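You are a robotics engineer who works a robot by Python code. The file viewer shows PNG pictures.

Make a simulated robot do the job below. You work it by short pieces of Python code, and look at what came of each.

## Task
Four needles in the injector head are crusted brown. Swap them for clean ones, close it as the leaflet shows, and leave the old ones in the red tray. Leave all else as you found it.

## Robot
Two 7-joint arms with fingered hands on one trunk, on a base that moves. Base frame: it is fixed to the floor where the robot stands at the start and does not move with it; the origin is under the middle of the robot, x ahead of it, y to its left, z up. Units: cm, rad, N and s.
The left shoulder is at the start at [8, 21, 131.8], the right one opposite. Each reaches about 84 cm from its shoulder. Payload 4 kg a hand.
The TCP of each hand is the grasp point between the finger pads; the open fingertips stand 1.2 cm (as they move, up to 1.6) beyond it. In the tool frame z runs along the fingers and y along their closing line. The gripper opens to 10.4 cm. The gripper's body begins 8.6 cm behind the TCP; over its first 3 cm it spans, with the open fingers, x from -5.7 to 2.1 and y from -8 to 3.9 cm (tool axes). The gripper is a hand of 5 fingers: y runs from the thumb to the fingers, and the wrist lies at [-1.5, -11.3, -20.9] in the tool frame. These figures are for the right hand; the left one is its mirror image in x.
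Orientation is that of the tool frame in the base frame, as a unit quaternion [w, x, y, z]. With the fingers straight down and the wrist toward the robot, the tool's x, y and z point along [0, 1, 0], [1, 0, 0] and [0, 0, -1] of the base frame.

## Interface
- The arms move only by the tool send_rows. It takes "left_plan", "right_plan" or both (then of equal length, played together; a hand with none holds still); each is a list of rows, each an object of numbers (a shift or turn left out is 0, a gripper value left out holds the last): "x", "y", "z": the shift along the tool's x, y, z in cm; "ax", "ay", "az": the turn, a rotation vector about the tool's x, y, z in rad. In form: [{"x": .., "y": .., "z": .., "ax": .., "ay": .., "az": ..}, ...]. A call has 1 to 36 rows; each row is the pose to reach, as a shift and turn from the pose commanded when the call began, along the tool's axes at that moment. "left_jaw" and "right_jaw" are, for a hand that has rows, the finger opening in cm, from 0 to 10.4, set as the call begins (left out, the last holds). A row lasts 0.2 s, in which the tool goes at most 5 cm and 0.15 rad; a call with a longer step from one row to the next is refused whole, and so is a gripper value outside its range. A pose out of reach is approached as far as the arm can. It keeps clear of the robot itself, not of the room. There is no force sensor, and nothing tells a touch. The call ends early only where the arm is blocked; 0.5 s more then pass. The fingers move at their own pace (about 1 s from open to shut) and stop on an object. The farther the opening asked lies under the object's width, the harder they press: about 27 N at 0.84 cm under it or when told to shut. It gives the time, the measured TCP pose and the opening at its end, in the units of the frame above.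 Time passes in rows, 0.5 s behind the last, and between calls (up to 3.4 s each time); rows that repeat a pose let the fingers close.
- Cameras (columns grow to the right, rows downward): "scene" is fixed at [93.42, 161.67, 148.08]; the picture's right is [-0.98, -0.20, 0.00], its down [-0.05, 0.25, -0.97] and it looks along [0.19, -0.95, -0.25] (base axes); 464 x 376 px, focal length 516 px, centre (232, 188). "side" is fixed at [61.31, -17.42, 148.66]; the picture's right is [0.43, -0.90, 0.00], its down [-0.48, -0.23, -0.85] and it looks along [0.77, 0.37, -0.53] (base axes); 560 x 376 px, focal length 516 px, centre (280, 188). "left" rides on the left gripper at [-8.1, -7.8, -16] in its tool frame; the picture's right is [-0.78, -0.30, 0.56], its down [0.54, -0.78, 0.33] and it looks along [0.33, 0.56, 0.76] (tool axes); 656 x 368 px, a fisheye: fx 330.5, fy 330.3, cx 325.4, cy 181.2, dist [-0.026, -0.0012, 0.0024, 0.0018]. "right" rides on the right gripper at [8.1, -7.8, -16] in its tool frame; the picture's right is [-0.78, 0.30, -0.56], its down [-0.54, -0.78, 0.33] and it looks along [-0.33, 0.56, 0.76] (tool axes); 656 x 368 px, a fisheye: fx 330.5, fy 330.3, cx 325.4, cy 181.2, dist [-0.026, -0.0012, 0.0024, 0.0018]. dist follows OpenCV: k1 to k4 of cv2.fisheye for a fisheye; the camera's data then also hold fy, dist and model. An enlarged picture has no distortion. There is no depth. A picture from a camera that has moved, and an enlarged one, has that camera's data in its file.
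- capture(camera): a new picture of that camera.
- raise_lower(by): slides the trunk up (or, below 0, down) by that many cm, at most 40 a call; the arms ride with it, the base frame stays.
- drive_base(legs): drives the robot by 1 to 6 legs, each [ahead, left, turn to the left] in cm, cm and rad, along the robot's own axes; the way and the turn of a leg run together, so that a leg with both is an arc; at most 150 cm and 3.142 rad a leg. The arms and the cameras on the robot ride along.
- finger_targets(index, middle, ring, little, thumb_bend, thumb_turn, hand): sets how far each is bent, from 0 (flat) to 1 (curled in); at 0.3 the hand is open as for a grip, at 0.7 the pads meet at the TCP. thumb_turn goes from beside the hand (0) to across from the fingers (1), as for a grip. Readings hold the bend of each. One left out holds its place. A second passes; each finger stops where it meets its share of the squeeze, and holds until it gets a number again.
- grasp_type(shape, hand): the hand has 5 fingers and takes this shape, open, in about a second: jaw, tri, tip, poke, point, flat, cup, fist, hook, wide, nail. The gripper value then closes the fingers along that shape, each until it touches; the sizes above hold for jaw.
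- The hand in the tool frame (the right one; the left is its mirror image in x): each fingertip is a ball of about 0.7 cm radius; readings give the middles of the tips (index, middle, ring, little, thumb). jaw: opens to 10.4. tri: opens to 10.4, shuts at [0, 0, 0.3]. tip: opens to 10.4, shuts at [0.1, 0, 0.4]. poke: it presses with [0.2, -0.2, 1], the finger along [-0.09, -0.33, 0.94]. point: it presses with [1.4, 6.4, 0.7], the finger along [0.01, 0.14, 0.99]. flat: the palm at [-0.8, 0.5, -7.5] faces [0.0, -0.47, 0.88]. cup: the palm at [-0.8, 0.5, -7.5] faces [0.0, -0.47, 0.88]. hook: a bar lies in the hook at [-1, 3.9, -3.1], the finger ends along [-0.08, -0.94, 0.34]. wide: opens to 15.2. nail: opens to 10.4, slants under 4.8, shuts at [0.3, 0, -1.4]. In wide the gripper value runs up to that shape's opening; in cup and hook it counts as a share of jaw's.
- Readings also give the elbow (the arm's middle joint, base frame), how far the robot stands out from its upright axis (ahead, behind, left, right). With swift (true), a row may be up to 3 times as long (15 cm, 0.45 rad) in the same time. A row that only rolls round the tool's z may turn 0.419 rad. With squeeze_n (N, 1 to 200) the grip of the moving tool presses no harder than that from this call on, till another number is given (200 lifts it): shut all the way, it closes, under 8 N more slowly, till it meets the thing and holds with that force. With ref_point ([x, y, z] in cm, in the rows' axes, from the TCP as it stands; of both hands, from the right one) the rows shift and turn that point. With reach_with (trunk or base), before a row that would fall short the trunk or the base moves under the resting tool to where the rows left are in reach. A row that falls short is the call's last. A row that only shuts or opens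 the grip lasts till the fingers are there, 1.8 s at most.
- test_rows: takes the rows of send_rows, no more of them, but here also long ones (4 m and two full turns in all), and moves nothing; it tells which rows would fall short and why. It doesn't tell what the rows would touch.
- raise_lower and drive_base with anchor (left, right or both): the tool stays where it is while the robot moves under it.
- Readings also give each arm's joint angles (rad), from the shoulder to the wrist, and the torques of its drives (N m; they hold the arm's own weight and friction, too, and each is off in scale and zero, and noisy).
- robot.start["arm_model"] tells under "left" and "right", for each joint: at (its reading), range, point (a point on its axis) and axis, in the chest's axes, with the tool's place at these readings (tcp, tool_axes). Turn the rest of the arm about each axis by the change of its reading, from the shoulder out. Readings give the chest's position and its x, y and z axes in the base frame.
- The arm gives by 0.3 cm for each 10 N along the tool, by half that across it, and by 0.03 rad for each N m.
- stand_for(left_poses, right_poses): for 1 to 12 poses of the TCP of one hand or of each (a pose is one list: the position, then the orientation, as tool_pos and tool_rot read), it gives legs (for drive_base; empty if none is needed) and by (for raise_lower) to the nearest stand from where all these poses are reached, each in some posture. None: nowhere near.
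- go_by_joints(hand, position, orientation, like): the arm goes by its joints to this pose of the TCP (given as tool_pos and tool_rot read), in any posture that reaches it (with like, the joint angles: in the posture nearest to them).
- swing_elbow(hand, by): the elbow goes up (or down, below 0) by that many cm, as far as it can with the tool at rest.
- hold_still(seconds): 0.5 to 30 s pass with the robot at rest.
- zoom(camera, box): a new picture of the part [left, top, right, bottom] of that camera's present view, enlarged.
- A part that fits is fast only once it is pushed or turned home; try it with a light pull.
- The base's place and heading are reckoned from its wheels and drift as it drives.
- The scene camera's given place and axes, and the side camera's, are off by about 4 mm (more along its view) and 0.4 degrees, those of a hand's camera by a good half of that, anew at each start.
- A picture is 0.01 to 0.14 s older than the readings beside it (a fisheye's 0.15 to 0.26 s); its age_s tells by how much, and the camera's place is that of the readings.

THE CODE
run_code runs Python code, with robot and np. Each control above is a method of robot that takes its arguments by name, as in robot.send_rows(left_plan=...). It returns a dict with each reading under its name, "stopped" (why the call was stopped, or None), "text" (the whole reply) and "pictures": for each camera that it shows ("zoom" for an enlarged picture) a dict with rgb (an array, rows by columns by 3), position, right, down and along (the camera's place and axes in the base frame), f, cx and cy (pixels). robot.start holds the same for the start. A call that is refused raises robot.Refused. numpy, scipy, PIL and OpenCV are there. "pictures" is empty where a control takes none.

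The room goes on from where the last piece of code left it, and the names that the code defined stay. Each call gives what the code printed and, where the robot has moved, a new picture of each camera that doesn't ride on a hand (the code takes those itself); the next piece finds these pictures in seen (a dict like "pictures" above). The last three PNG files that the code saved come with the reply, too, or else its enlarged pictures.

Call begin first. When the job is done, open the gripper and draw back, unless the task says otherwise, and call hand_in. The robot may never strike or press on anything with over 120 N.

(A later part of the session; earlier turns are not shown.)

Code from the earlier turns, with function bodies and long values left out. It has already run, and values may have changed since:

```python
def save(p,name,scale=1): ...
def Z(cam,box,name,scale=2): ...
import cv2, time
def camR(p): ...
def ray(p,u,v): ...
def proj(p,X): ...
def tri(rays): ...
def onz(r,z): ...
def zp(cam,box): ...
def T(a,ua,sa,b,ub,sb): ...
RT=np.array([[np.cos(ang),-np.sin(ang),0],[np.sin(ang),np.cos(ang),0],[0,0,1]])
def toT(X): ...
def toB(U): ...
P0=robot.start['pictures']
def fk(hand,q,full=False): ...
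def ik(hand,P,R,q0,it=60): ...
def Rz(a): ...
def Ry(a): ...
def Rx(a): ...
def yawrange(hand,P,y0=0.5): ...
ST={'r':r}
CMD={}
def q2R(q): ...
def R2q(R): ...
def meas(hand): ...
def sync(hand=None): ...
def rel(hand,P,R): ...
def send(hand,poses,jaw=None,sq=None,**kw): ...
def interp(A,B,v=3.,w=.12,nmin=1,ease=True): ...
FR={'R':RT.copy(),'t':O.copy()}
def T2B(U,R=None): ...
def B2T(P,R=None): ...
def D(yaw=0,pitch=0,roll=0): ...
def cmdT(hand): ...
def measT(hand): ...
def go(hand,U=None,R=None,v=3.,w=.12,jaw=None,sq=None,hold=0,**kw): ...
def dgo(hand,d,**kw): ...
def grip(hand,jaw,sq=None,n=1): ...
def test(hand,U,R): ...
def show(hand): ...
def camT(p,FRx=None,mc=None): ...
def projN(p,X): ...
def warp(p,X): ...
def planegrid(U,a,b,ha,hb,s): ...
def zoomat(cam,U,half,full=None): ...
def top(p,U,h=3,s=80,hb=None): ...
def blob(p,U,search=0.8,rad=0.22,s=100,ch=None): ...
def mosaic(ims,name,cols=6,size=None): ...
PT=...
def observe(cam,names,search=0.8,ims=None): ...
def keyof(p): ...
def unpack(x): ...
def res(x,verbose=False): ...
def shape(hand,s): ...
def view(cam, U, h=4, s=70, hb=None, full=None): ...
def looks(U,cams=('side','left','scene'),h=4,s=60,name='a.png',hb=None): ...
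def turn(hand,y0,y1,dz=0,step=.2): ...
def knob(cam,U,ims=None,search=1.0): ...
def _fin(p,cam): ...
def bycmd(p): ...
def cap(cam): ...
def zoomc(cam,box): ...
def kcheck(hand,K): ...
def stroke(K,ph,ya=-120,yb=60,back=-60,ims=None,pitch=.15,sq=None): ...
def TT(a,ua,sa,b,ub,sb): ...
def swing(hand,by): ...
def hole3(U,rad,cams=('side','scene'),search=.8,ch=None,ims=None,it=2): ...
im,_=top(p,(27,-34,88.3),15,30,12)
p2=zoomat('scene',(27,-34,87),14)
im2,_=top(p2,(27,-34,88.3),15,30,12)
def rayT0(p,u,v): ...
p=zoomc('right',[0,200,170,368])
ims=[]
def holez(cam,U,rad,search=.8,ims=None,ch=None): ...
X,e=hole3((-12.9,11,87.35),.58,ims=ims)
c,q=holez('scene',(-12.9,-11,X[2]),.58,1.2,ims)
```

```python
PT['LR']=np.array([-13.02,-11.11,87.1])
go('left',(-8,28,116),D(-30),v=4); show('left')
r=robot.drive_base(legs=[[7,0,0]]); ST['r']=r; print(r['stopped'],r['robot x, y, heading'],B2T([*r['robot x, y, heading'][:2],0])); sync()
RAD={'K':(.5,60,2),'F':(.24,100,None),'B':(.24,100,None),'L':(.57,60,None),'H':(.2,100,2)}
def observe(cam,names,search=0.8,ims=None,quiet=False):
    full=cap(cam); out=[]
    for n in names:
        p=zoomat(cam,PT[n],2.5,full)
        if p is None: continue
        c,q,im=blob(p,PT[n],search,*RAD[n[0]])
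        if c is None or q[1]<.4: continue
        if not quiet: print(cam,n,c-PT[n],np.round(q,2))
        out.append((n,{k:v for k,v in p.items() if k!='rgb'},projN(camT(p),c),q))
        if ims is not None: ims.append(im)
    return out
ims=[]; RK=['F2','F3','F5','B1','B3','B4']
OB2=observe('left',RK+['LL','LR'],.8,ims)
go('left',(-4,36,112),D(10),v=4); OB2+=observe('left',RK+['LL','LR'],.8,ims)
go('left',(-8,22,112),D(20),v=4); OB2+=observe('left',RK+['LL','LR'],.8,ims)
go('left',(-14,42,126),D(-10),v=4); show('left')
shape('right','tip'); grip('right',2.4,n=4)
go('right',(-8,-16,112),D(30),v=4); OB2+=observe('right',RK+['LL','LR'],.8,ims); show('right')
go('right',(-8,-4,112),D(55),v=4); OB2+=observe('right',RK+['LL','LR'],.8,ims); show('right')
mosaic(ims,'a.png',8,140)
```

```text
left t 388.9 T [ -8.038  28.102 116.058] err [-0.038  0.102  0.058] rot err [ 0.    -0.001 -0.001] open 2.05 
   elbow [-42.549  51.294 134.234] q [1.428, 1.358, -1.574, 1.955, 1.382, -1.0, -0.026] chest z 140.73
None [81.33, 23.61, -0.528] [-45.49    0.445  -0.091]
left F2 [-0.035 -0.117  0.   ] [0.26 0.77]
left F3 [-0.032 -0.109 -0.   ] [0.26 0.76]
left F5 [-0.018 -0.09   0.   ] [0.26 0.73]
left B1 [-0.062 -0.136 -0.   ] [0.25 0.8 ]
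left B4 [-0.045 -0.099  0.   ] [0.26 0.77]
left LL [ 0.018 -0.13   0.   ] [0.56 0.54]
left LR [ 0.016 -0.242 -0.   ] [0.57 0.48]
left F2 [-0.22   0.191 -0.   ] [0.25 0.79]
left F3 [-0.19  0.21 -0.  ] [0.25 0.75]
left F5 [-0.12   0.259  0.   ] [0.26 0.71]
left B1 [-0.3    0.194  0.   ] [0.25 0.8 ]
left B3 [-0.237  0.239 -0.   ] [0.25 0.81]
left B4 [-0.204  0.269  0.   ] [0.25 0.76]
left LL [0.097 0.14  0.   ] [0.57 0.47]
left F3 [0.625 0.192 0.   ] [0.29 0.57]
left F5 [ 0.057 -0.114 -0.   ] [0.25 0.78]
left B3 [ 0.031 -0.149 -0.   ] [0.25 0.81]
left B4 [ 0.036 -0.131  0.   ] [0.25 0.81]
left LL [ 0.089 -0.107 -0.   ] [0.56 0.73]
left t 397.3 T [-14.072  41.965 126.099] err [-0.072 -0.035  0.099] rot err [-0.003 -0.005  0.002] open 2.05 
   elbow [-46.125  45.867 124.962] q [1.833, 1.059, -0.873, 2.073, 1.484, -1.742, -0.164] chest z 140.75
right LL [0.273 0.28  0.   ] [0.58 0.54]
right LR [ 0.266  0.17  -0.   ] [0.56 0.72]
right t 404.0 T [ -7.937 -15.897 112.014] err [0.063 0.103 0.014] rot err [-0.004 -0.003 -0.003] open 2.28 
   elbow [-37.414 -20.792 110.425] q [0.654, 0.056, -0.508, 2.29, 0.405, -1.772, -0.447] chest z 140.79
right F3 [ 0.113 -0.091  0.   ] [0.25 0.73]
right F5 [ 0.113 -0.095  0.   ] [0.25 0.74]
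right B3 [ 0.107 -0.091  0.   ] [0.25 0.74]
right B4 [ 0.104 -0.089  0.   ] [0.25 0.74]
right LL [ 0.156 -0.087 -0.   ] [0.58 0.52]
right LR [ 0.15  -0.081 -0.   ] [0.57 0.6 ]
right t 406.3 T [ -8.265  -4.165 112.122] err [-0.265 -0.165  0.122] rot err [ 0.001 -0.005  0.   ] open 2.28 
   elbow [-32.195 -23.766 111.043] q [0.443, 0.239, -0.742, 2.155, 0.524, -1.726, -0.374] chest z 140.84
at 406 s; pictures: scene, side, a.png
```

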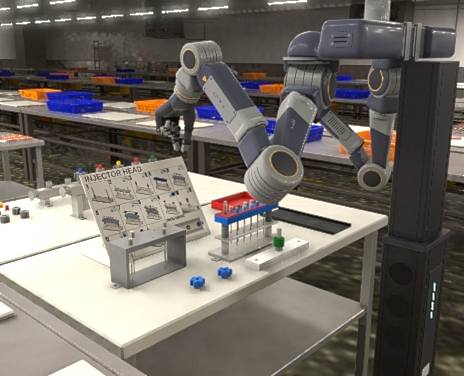

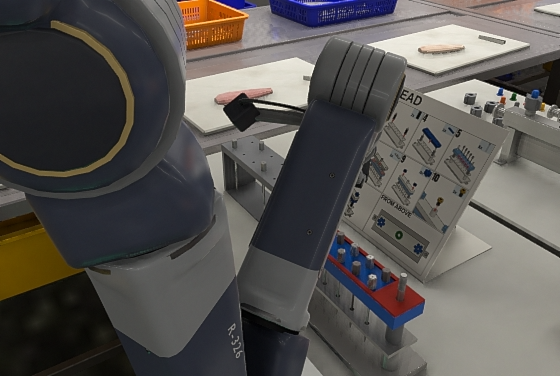

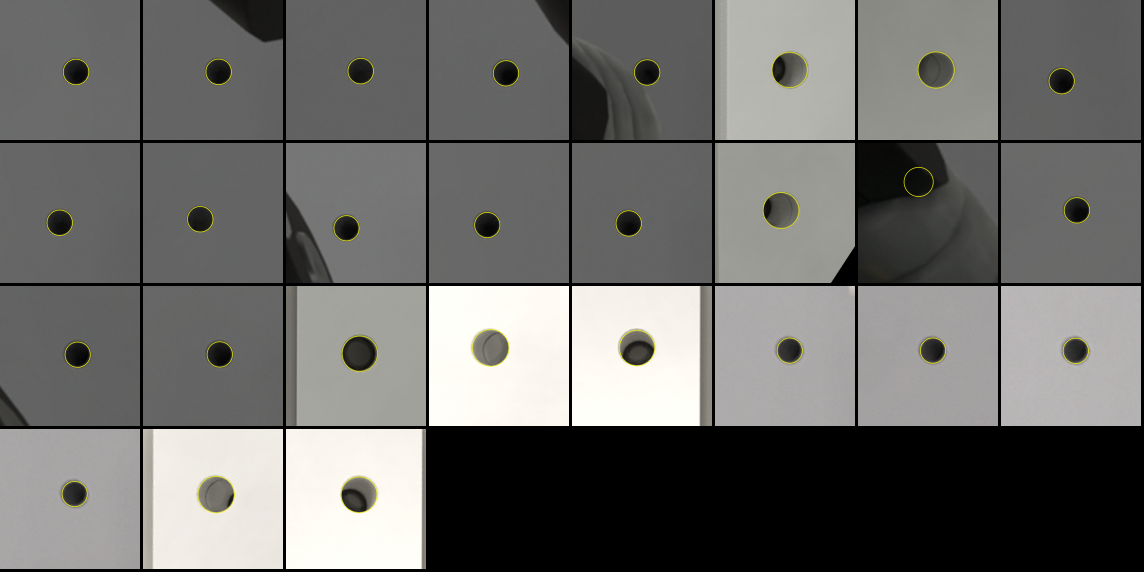

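```python
FR['t']=FR['t']+FR['R']@np.array([0.07,0.0,0])
go('left',(-2,42,126),D(-20),v=4); swing('left',16)
ND={f'{r_}{i+1}':np.array([u,v,100.35]) for r_,u in(('f',-1.3),('b',1.3)) for i,v in enumerate((6.84,3.42,0,-3.42,-6.84))}
go('right',ND['b5']+[0,0,6],D(42),v=3); go('right',ND['b5']+[0,0,1.8],v=1.5); show('right')
def tips(hand,src='cmd'):
    U,R=cmdT(hand) if src=='cmd' else measT(hand); t=np.array(ST['r'][hand+'_fingertips']); return U+t@R.T
def viewo(cam,U,h=3,s=80,hb=None,balls=(),marks=(),cmd=True):
    U=np.array(U,float); hb=hb or h; p=zoomat(cam,U,max(h,hb)*1.35)
    if p is None: return np.zeros((int(2*hb*s),int(2*h*s),3),np.uint8)
    if cmd and cam in('left','right'): p=bycmd(p)
    o=camT(p)['position']; d=U-o; L=np.linalg.norm(d); d/=L; a=np.cross(d,[0,0,1]); a/=np.linalg.norm(a); b=np.cross(d,a)
    im=warp(p,planegrid(U,a,b,h,hb,s)).copy()
    def px(X):
        e=np.array(X,float)-o; k=L/(e@d); return np.array([(e@a*k+h)*s-.5,(e@b*k+hb)*s-.5]),k
    for X,rad in balls:
        c,k=px(X); cv2.circle(im,(int(c[0]*16),int(c[1]*16)),int(rad*k*s*16),(255,255,0),1,cv2.LINE_AA,4)
    for X in marks:
        c,k=px(X); cv2.drawMarker(im,(int(round(c[0])),int(round(c[1]))),(0,255,0),cv2.MARKER_CROSS,9,1)
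    return im
def pinchview(hand,U,cams,h=3,s=80,marks=None):
    t=tips(hand); return [viewo(c,U,h,s,balls=[(t[0],.7),(t[4],.7)],marks=list(ND.values()) if marks is None else marks) for c in cams]
mosaic(pinchview('right',ND['b5']+[0,0,.8],('right','scene','side')),'a.png',3)
```

```text
None
left t 409.9 T [ -2.02   42.402 126.088] err [-0.02   0.402  0.088] rot err [-0.001 -0.002  0.004] open 2.05 
   elbow [-42.343  51.386 144.853] q [1.656, 1.717, -1.457, 1.712, 1.934, -1.038, -0.337] chest z 140.5
right t 413.0 T [  1.009  -6.955 101.997] err [-0.291 -0.115 -0.153] rot err [-0.003 -0.001 -0.   ] open 2.25 
   elbow [-33.114 -23.453 110.934] q [0.468, 0.213, -0.681, 1.759, 0.424, -1.335, -0.449] chest z 140.53
at 413 s; pictures: scene, side, a.png
```

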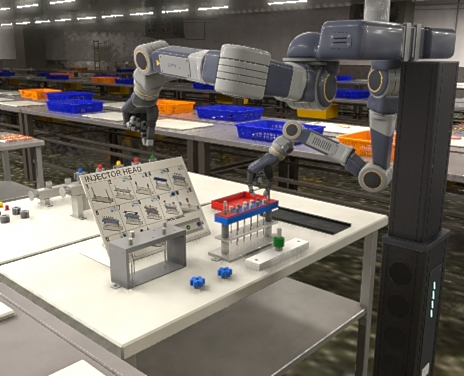

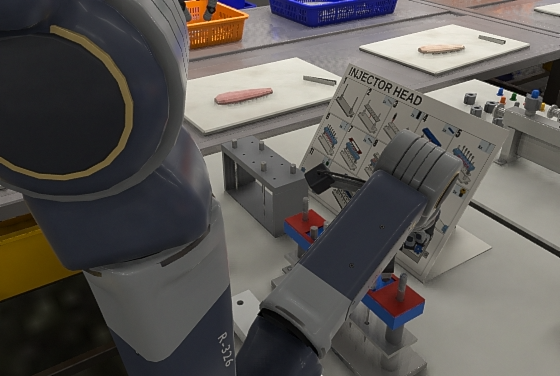

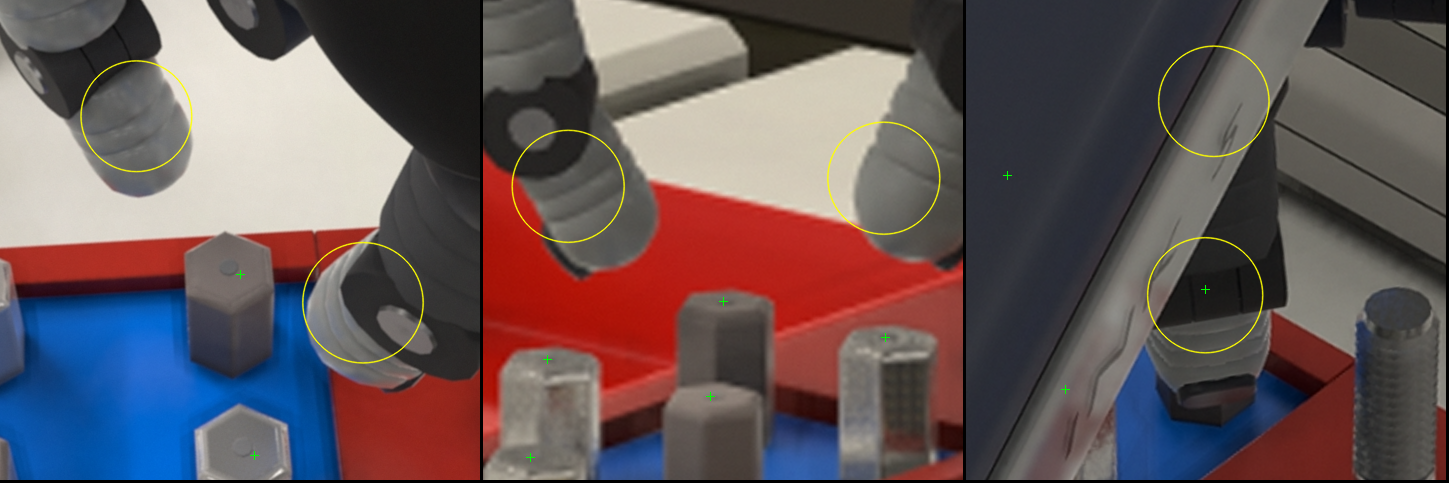

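```python
def fixcmd(hand,d):
    P,R=CMD[hand]; CMD[hand]=(P+FR['R']@np.array(d,float),R)
fixcmd('right',(-.25,-.12,-.15))
go('right',ND['b5']+[0,0,1.5],v=1); show('right')
a=pinchview('right',ND['b5']+[0,0,.3],('right','scene','side'))
go('right',ND['b5']+[0,0,-.1],v=.6); show('right')
a+=pinchview('right',ND['b5']+[0,0,-.3],('right','scene','side'))
mosaic(a,'a.png',3)
```

```text
right t 413.4 T [  1.202  -6.849 101.976] err [-0.098 -0.009  0.126] rot err [-0.003  0.001 -0.   ] open 2.25 
   elbow [-32.655 -23.512 111.203] q [0.457, 0.222, -0.682, 1.745, 0.424, -1.326, -0.44] chest z 140.53
right t 414.7 T [  1.32   -6.778 100.416] err [0.02  0.062 0.166] rot err [-0.003 -0.001 -0.   ] open 2.25 
   elbow [-33.584 -23.26  110.464] q [0.464, 0.195, -0.681, 1.714, 0.417, -1.281, -0.471] chest z 140.53
at 415 s; pictures: scene, side, a.png
```

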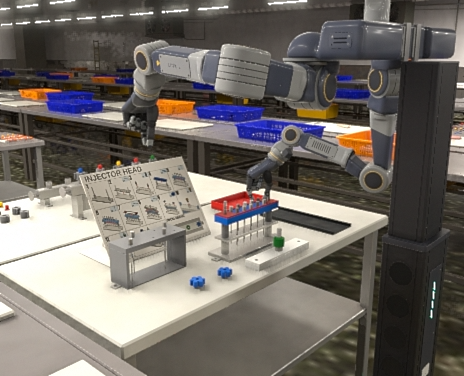

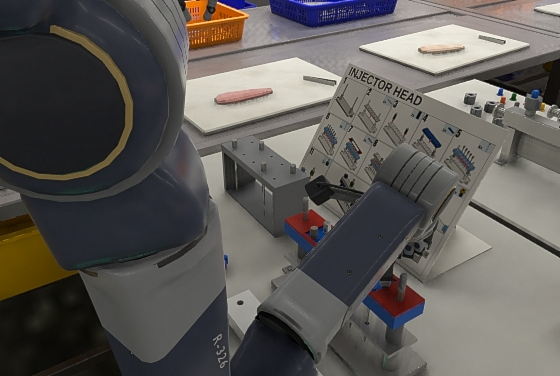

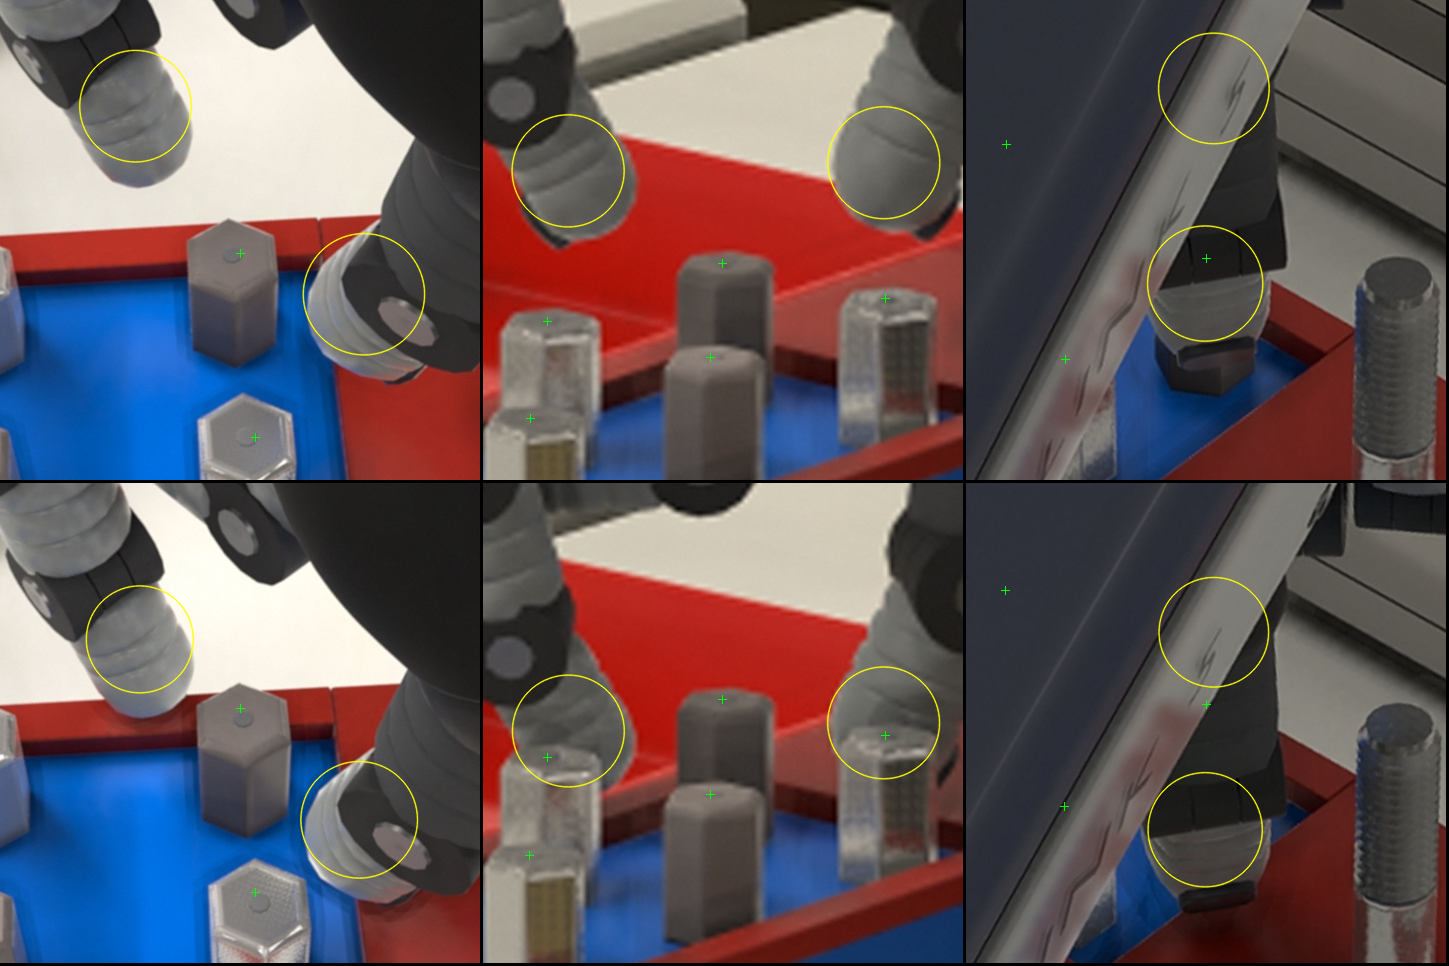

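```python
dgo('right',(0,0,-.1))
r=grip('right',0,sq=7); r=send('right',[CMD['right']]*5); show('right'); print(r['right_fingertips'])
a=pinchview('right',ND['b5']+[0,0,-.3],('right','scene','side'))
r=dgo('right',(0,0,1.5),v=.5); show('right'); print(r['right_fingertips'])
a+=pinchview('right',ND['b5']+[0,0,.5],('right','scene','side'))
mosaic(a,'a.png',3)
```

```text
right t 417.6 T [  1.322  -6.8   100.216] err [0.022 0.04  0.066] rot err [-0.003 -0.001 -0.   ] open 0.85 
   elbow [-33.489 -23.049 111.243] q [0.464, 0.192, -0.681, 1.712, 0.417, -1.278, -0.475] chest z 140.53
[[0.1, 1.03, 0.41], [-0.88, -0.32, -5.47], [-2.52, -0.61, -6.08], [-3.67, -0.65, -6.68], [-0.01, -1.25, 0.21]]
right t 418.9 T [  1.266  -6.915 101.846] err [-0.034 -0.075  0.196] rot err [-0.003 -0.001 -0.   ] open 0.85 
   elbow [-32.848 -22.986 111.113] q [0.456, 0.215, -0.679, 1.749, 0.421, -1.325, -0.445] chest z 140.53
[[0.1, 1.03, 0.41], [-0.88, -0.32, -5.47], [-2.52, -0.61, -6.08], [-3.67, -0.65, -6.68], [0.0, -1.35, 0.22]]
at 419 s; pictures: scene, side, a.png
```

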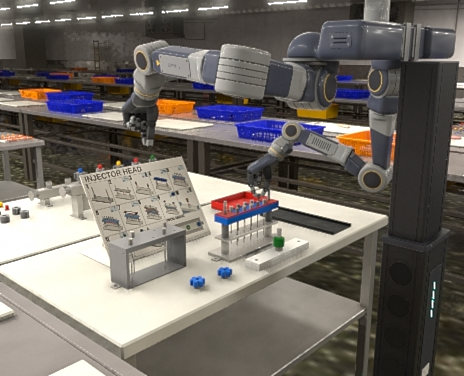

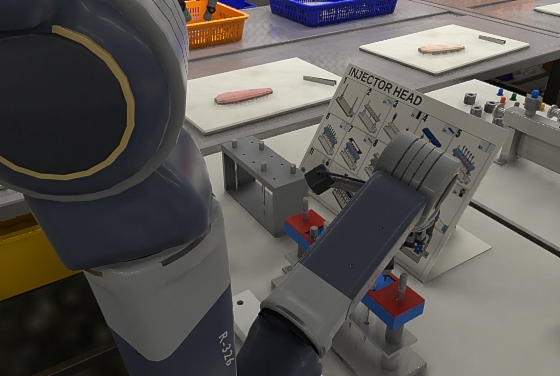

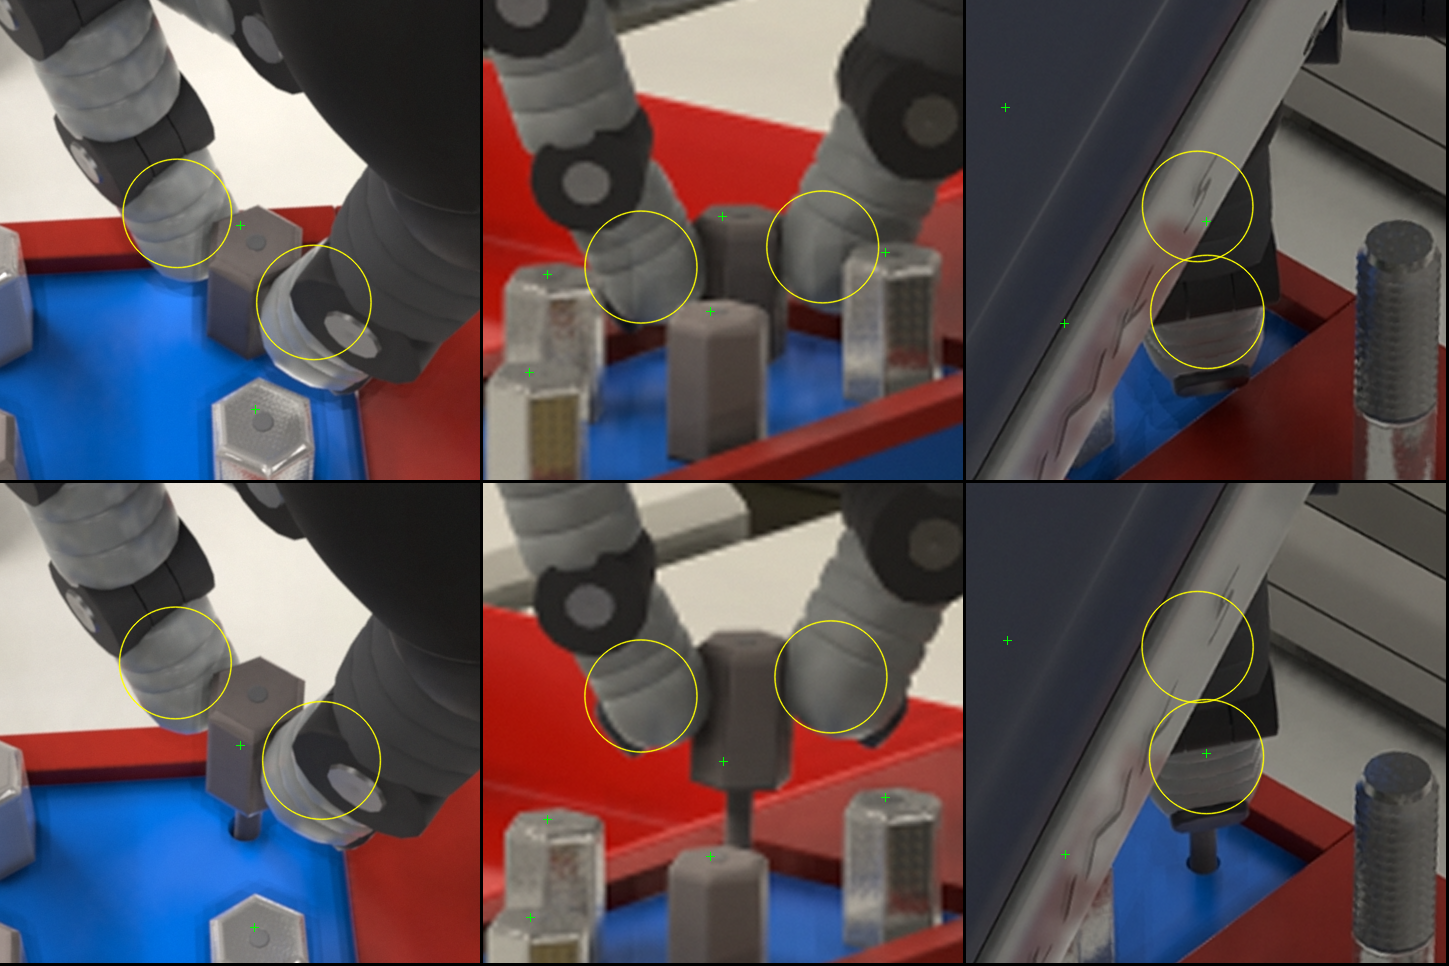

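```python
dgo('right',(.1,.09,2.5),v=.8); dgo('right',(0,0,9),v=1.5); show('right'); print(ST['r']['right_fingertips'])
mosaic([view(c,(1.3,-6.84,106),4,50,9) for c in('right','scene','side')],'a.png',3)
```

```text
right t 422.8 T [  1.359  -6.712 113.416] err [-0.041  0.038  0.266] rot err [-0.001  0.001 -0.   ] open 0.85 
   elbow [-25.633 -25.711 113.809] q [0.391, 0.489, -0.648, 1.908, 0.541, -1.639, -0.204] chest z 140.79
[[0.05, 0.85, 0.39], [-0.88, -0.32, -5.47], [-2.52, -0.61, -6.08], [-3.67, -0.65, -6.68], [0.0, -1.28, 0.2]]
at 423 s; pictures: scene, side, a.png
```

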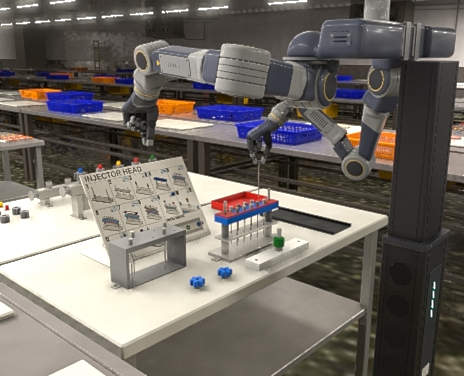

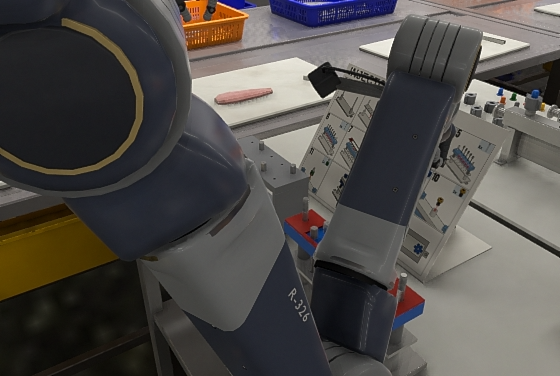

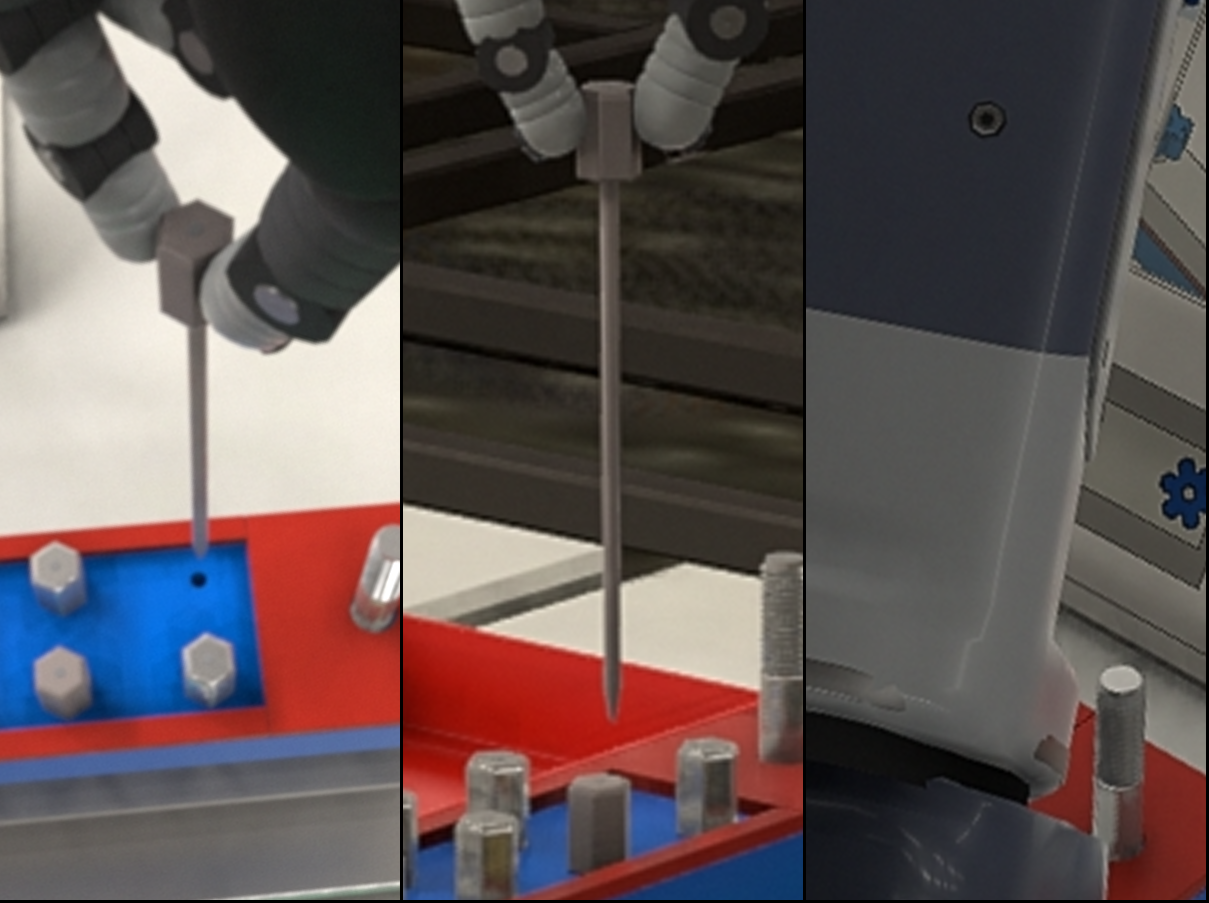

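```python
def trunk(by,anchor=None):
    z0=ST['r']['chest position'][2]
    r=robot.raise_lower(by=by,**({'anchor':anchor} if anchor else {})); ST['r']=r
    if r['stopped']: print('STOPPED',r['stopped'])
    for h_ in('left','right'):
        if anchor in(h_,'both'): continue
        P,R=CMD[h_]; CMD[h_]=(P+np.array([0,0,by]),R)
    print('chest',z0,'->',r['chest position'][2])
dgo('right',(0,0,3.5),v=2)
go('right',(10,-30,118),D(0,15,0),v=4); show('right')
trunk(-15); show('right'); show('left')
CP=np.array([0,-.15,.45]); LN=12.4
def traypose(tip,a,roll,pitch=20):
    # a: needle's angle from the vertical, in the pivot plane, toward the right
    d=D(0,pitch,-a)[:,2]; R=D(0,pitch,roll); return np.array(tip,float)-LN*d-R@CP,R
TIP=np.array([35.,-41.3,85.0])
for a_ in(25,50,76): print(a_,traypose(TIP,a_,-25+(a_-25)*.25)[0],test('right',*traypose(TIP,a_,-25+(a_-25)*.25))[:200])
U,R=traypose(TIP+[0,0,7],25,-25); go('right',U,R,v=3); show('right')
U,R=traypose(TIP+[0,0,1],25,-25); go('right',U,R,v=2); show('right')
mosaic([view('right',TIP+[-1,4,4],10,30),view('scene',TIP+[-1,4,4],10,30)],'a.png',2)
```

```text
right t 426.8 T [ 10.091 -29.935 118.363] err [0.091 0.065 0.363] rot err [-0.005 -0.007 -0.001] open 0.85 
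   elbow [-27.156 -28.647 113.694] q [0.681, 0.508, -0.384, 1.864, 0.374, -1.414, -0.115] chest z 140.83
chest 140.83 -> 125.94
right t 429.1 T [ 10.064 -29.795 103.563] err [0.078 0.221 0.563] rot err [-0.004 -0.009 -0.001] open 0.85 
   elbow [-27.273 -29.183  98.504] q [0.684, 0.511, -0.389, 1.866, 0.375, -1.415, -0.11] chest z 125.94
left t 429.1 T [ -2.241  42.4   111.128] err [-0.228  0.416  0.128] rot err [-0.002 -0.003  0.002] open 2.05 
   elbow [-42.494  51.251 129.503] q [1.658, 1.709, -1.454, 1.716, 1.925, -1.042, -0.337] chest z 125.94
25 [ 31.158 -35.869  95.995] every row is in reach
right fingertips at the last pose, as now bent (base frame): [[128.7, -48.0, 96.5], [126.8, -45.0, 101.4], [125.6, -45.6, 102.5], [124.8, -46.1, 103.5], [126.8, -46.8, 96.0]]
50 [ 32.269 -31.656  92.942] every row is in reach
right fingertips at the last pose, as now bent (base frame): [[131.8, -44.9, 93.5], [129.6, -42.5, 98.5], [128.4, -43.2, 99.5], [127.5, -43.8, 100.4], [130.0, -43.8, 92.9]]
76 [ 33.965 -29.173  88.283] every row is in reach
right fingertips at the last pose, as now bent (base frame): [[134.6, -43.7, 88.8], [132.1, -41.8, 93.9], [130.8, -42.7, 94.8], [129.9, -43.4, 95.5], [132.8, -42.6, 88.3]]
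right t 431.8 T [ 31.148 -35.81  103.471] err [-0.01   0.059  0.476] rot err [ 0.003 -0.002 -0.002] open 0.75 
   elbow [-14.597 -29.821 107.884] q [0.384, 0.988, -0.463, 0.949, -0.075, -0.876, 0.058] chest z 125.89
right t 433.2 T [ 31.271 -35.738  97.56 ] err [0.113 0.131 0.565] rot err [ 0.005 -0.005  0.001] open 0.78 
   elbow [-16.081 -29.545 106.015] q [0.387, 0.92, -0.499, 0.867, -0.136, -0.737, 0.143] chest z 125.84
at 433 s; pictures: scene, side, a.png
```

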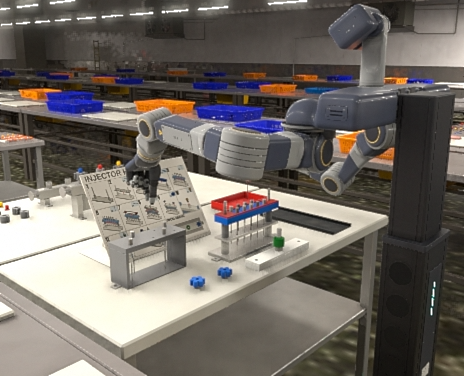

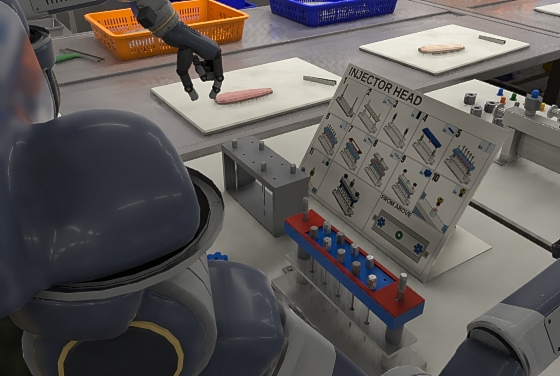

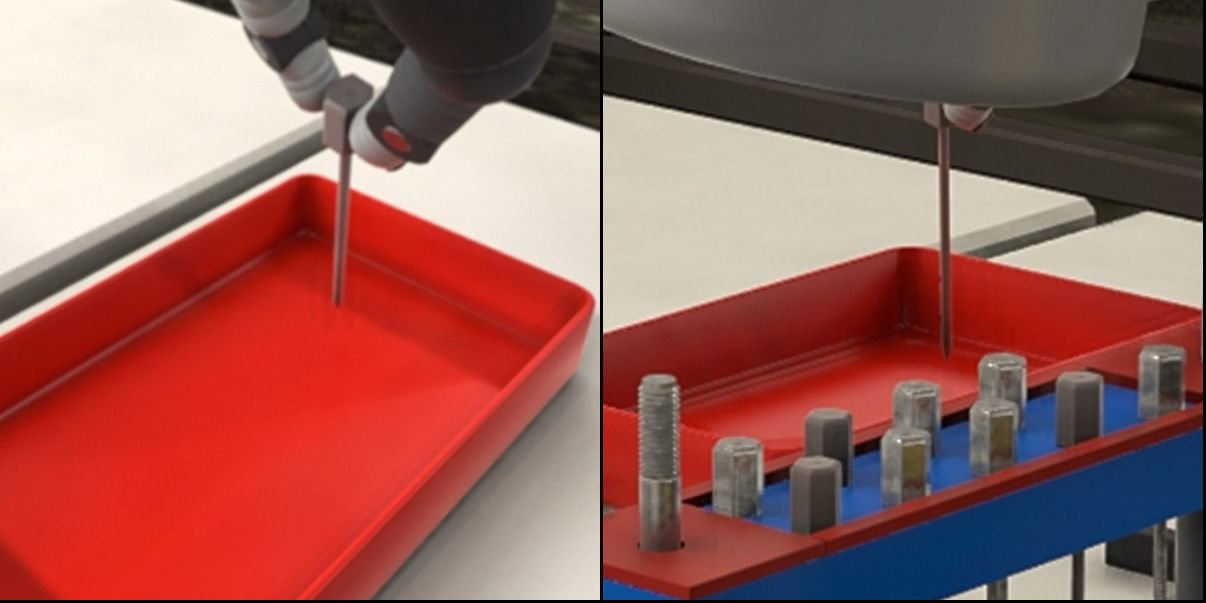

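```python
fixcmd('right',(.08,.12,.5))
def arc(tip,a0,a1,step=4):
    n=int(np.ceil(abs(a1-a0)/step)); return send('right',[T2B(*traypose(tip,a_,-25+(a_-25)*.25)) for a_ in np.linspace(a0,a1,n+1)[1:]])
U,R=traypose(TIP+[0,0,.1],25,-25); go('right',U,R,v=.5); show('right')
a=[view('right',TIP+[-1,5,3],10,25),view('scene',TIP+[-1,5,3],10,25)]
arc(TIP,25,50); show('right'); print(ST['r']['right_fingertips'])
a+=[view('right',TIP+[-1,5,3],10,25),view('scene',TIP+[-1,5,3],10,25)]
mosaic(a,'a.png',2)
```

```text
right t 434.6 T [ 31.075 -35.882  96.081] err [-0.083 -0.013 -0.014] rot err [ 0.004 -0.004 -0.002] open 0.78 
   elbow [-16.353 -29.254 105.795] q [0.384, 0.902, -0.499, 0.845, -0.155, -0.702, 0.162] chest z 125.84
right t 436.4 T [ 32.126 -31.608  92.835] err [-0.143  0.049 -0.106] rot err [-0.002 -0.006  0.   ] open 0.78 
   elbow [-15.909 -27.776 105.813] q [0.314, 0.899, -0.476, 0.752, -0.12, -0.623, 0.216] chest z 125.84
[[0.05, 0.85, 0.39], [-0.81, -0.28, -5.47], [-2.47, -0.42, -6.26], [-3.71, -0.6, -6.7], [0.05, -1.31, 0.27]]
at 436 s; pictures: scene, side, a.png
```

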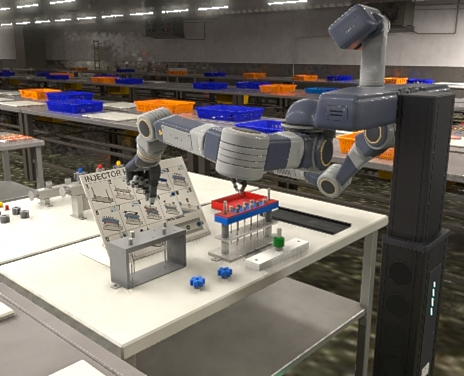

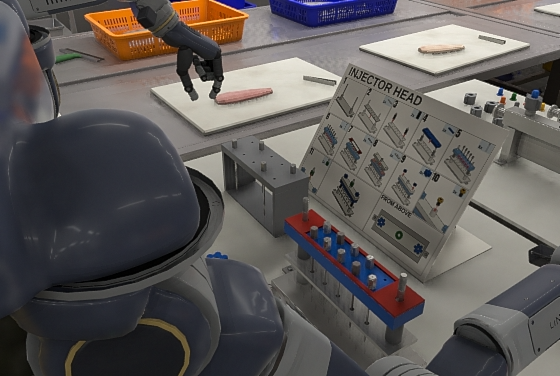

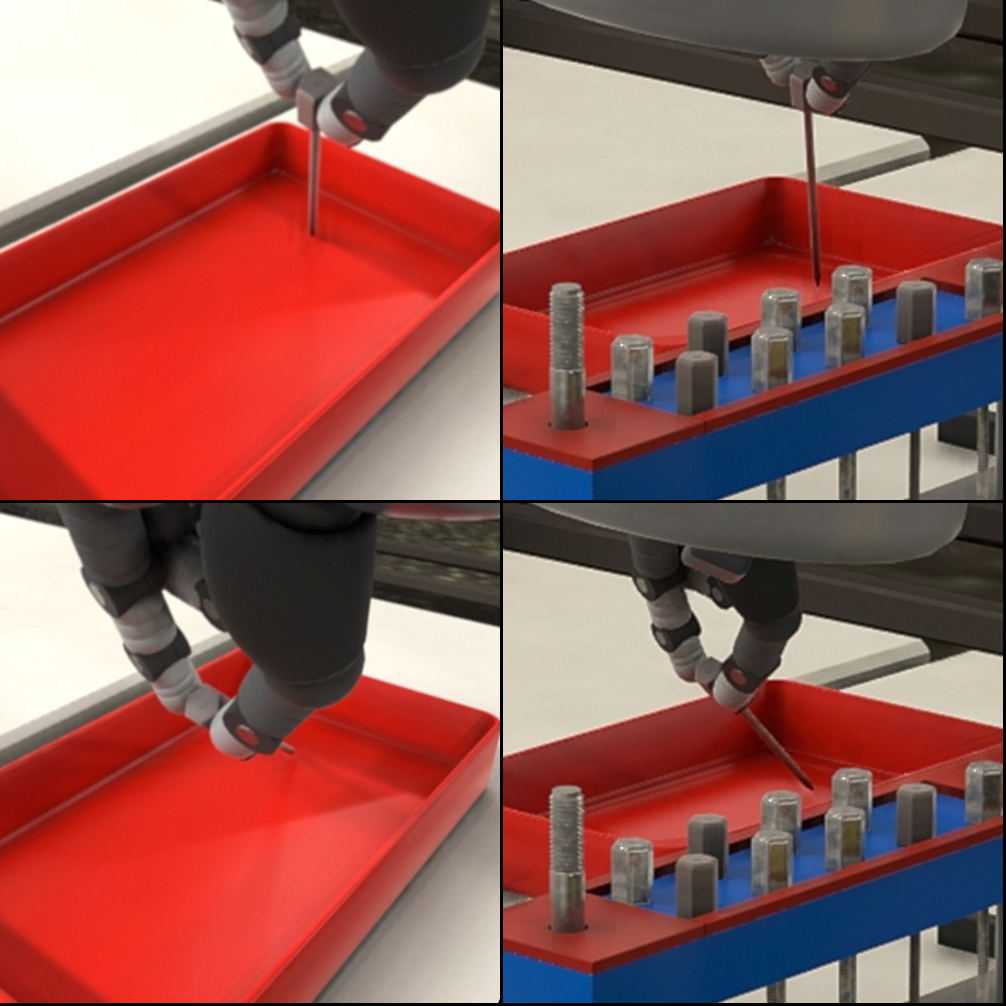

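```python
arc(TIP,50,81); show('right')
a=[view('right',TIP+[-1,6,2],10,25),view('scene',TIP+[-1,6,2],10,25)]
grip('right',2.6,n=4)
go('right',(28,-33,104),D(0,20,0),v=3); show('right')
p=zoomat('right',(34,-34,85),14); a+=[top(p,(34,-34,85.3),12.5,20,10)[0]]
mosaic(a,'a.png',3)
```

```text
right t 438.4 T [ 34.433 -28.934  87.43 ] err [0.106 0.033 0.141] rot err [-0.003 -0.007 -0.004] open 0.77 
   elbow [-13.525 -26.129 107.899] q [0.222, 0.993, -0.442, 0.393, 0.016, -0.358, 0.202] chest z 125.84
right t 442.6 T [ 27.98  -33.082 103.91 ] err [-0.02  -0.082 -0.09 ] rot err [-0.007 -0.004  0.002] open 2.52 
   elbow [-17.237 -32.197 106.309] q [0.525, 0.937, -0.412, 1.093, 0.475, -0.969, -0.134] chest z 125.65
at 443 s; pictures: scene, side, a.png
```

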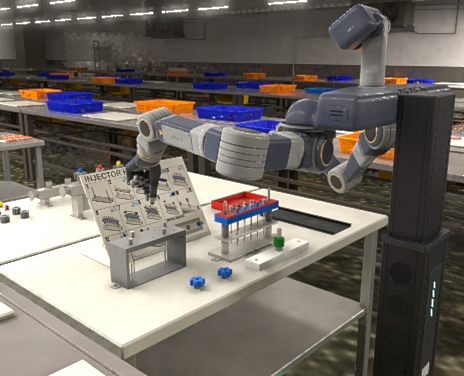

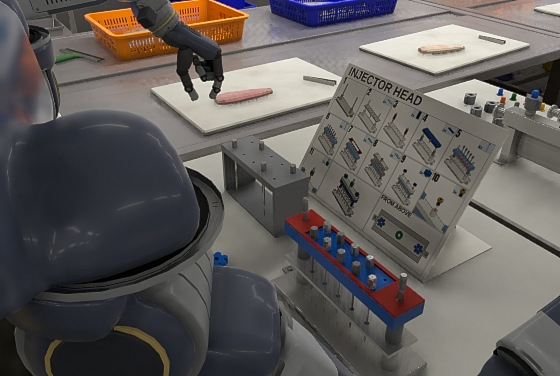

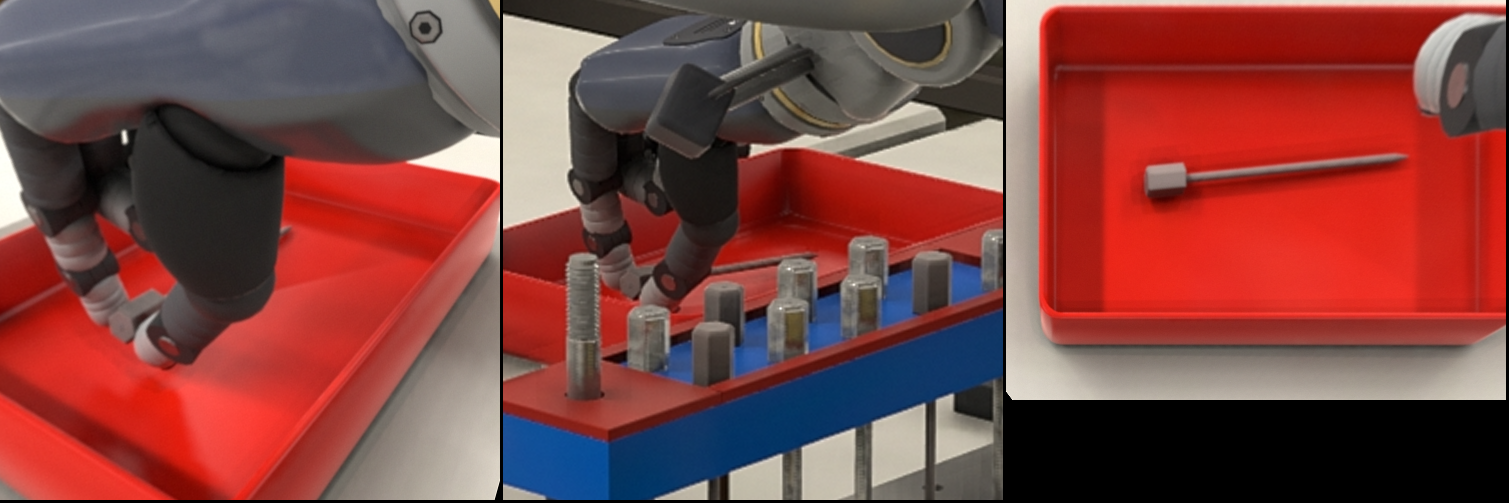

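```python
def settle(hand,pts,R=None,v=1.5):
    es=[]
    for U in pts:
        go(hand,U,R,v=v,hold=1); es.append(measT(hand)[0]-cmdT(hand)[0])
    e=np.mean(es,0); print('offset',e,'spread',np.std(es,0)); fixcmd(hand,e)
def approach_old(n,yaw=42):
    go('right',(12,-28,104),D(10,10,0),v=4)
    trunk(15)
    c=ND[n]+.15*np.array([np.cos(np.radians(yaw)),np.sin(np.radians(yaw)),0])
    go('right',c+[0,0,11],D(yaw),v=4,jaw=2.3)
    settle('right',[c+[0,0,z] for z in(5,3.5,2.6,1.9)])
    go('right',c+[0,0,-.12],v=.7,hold=1); show('right')
    mosaic(pinchview('right',ND[n]+[0,0,-.3],('right','scene','side')),'a.png',3)
approach_old('f4')
```

```text
chest 125.93 -> 140.77
offset [ 0.246 -0.066 -0.325] spread [0.037 0.1   0.071]
right t 455.2 T [ -1.189  -3.307 100.285] err [-0.     0.013  0.055] rot err [-0.006 -0.006 -0.004] open 2.27 
   elbow [-35.247 -22.706 110.825] q [0.489, 0.134, -0.831, 1.768, 0.316, -1.243, -0.356] chest z 140.81
at 455 s; pictures: scene, side, a.png
```

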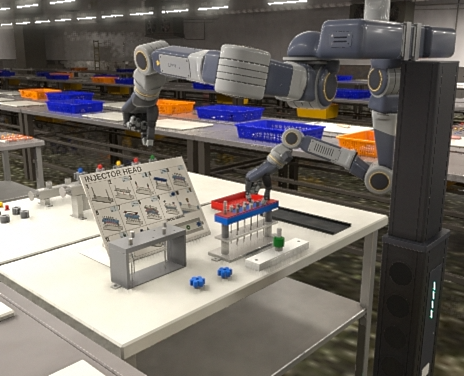

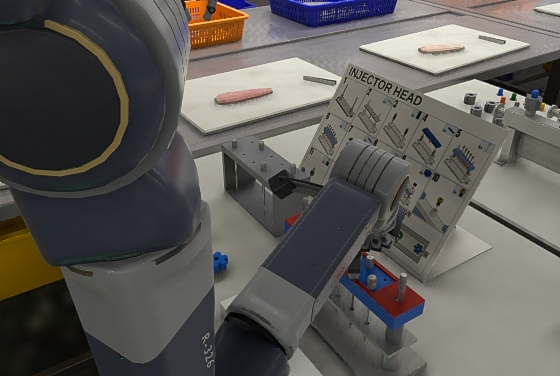

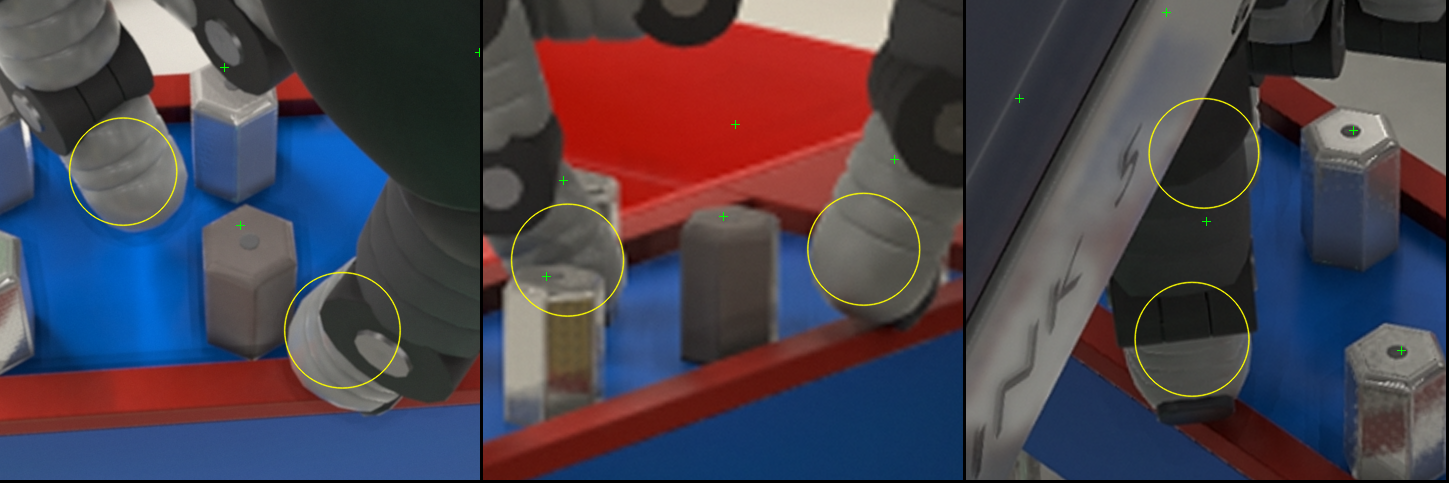

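```python
def pull_old(n):
    grip('right',0,sq=7); r=send('right',[CMD['right']]*5); print(r['right_opening'],r['right_fingertips'][0],r['right_fingertips'][4])
    r=dgo('right',(0,0,1.5),v=.5)
    a=pinchview('right',ND[n]+[0,0,.5],('right','scene'),s=75)
    assert .6<r['right_opening']<1.3
    dgo('right',(0,0,2.5),v=.8); r=dgo('right',(0,0,9),v=1.5); show('right'); print(r['right_fingertips'][0],r['right_fingertips'][4])
    a+=[view(c,ND[n]+[0,0,5.5],5,25,9) for c in('right','scene')]
    mosaic(a,'a.png',4)
pull_old('f4')
```

```text
0.42 [0.1, 0.73, 0.36] [-0.02, -1.42, 0.38]
Traceback (most recent call last):
  File "code48", line 10, in <module>
    pull_old('f4')
    ~~~~~~~~^^^^^^
  File "code48", line 6, in pull_old
    assert .6<r['right_opening']<1.3
           ^^^^^^^^^^^^^^^^^^^^^^^^^
AssertionError
at 459 s; pictures: scene, side, 722_zoom.png, 724_zoom.png
```

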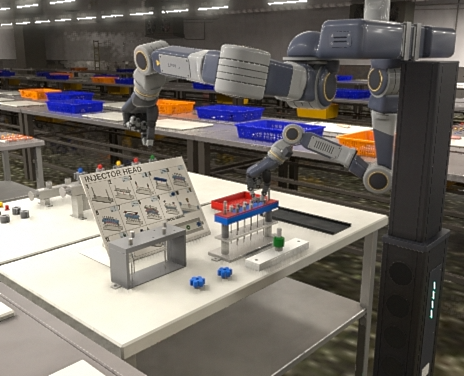

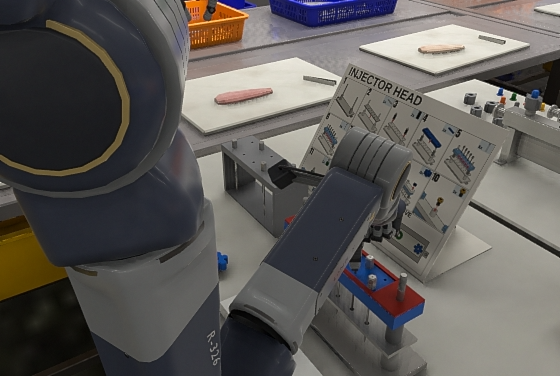

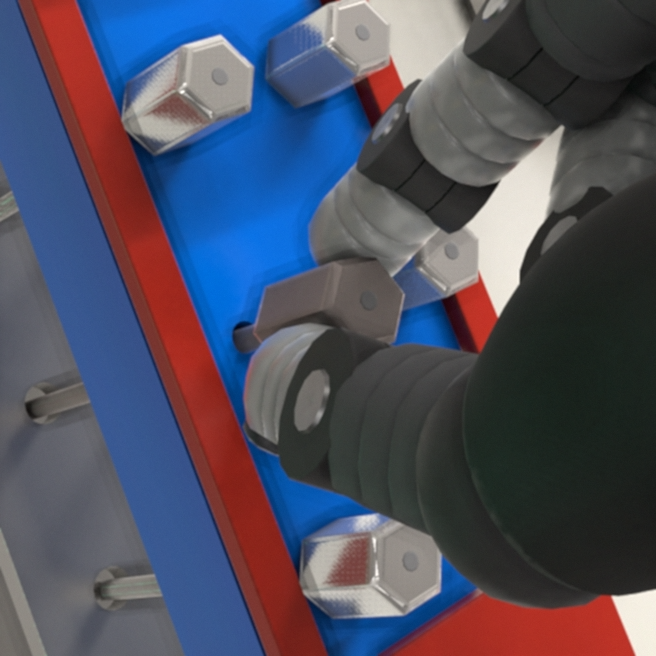

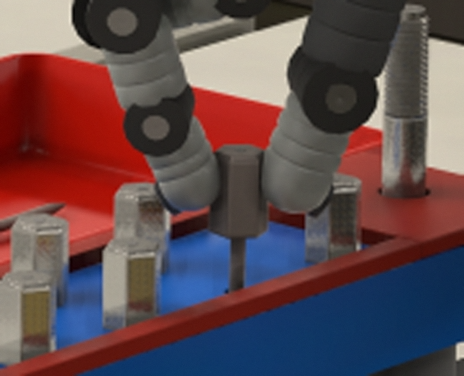

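```python
r=ST['r']; print(r['right_opening'],r['right_fingertips'][0],r['right_fingertips'][4])
def pull2(n,shift=(0,0)):
    dgo('right',(shift[0],shift[1],2.5),v=.8); r=dgo('right',(0,0,9),v=1.5); show('right'); print(r['right_fingertips'][0],r['right_fingertips'][4])
    return [view(c,ND[n]+[0,0,5.5],4,40,9) for c in('right','scene')]
mosaic(pull2('f4',(.12,.1)),'a.png',4)
```

```text
0.13 [0.1, 1.06, 0.52] [0.1, -1.32, 0.43]
right t 463.1 T [ -1.238  -3.155 113.285] err [-0.17   0.065  0.055] rot err [-0.001  0.001  0.003] open 0.3 
   elbow [-25.635 -25.9   113.71 ] q [0.379, 0.482, -0.78, 1.974, 0.49, -1.63, -0.063] chest z 140.86
[0.12, 0.95, 0.49] [0.07, -1.24, 0.42]
at 463 s; pictures: scene, side, a.png
```

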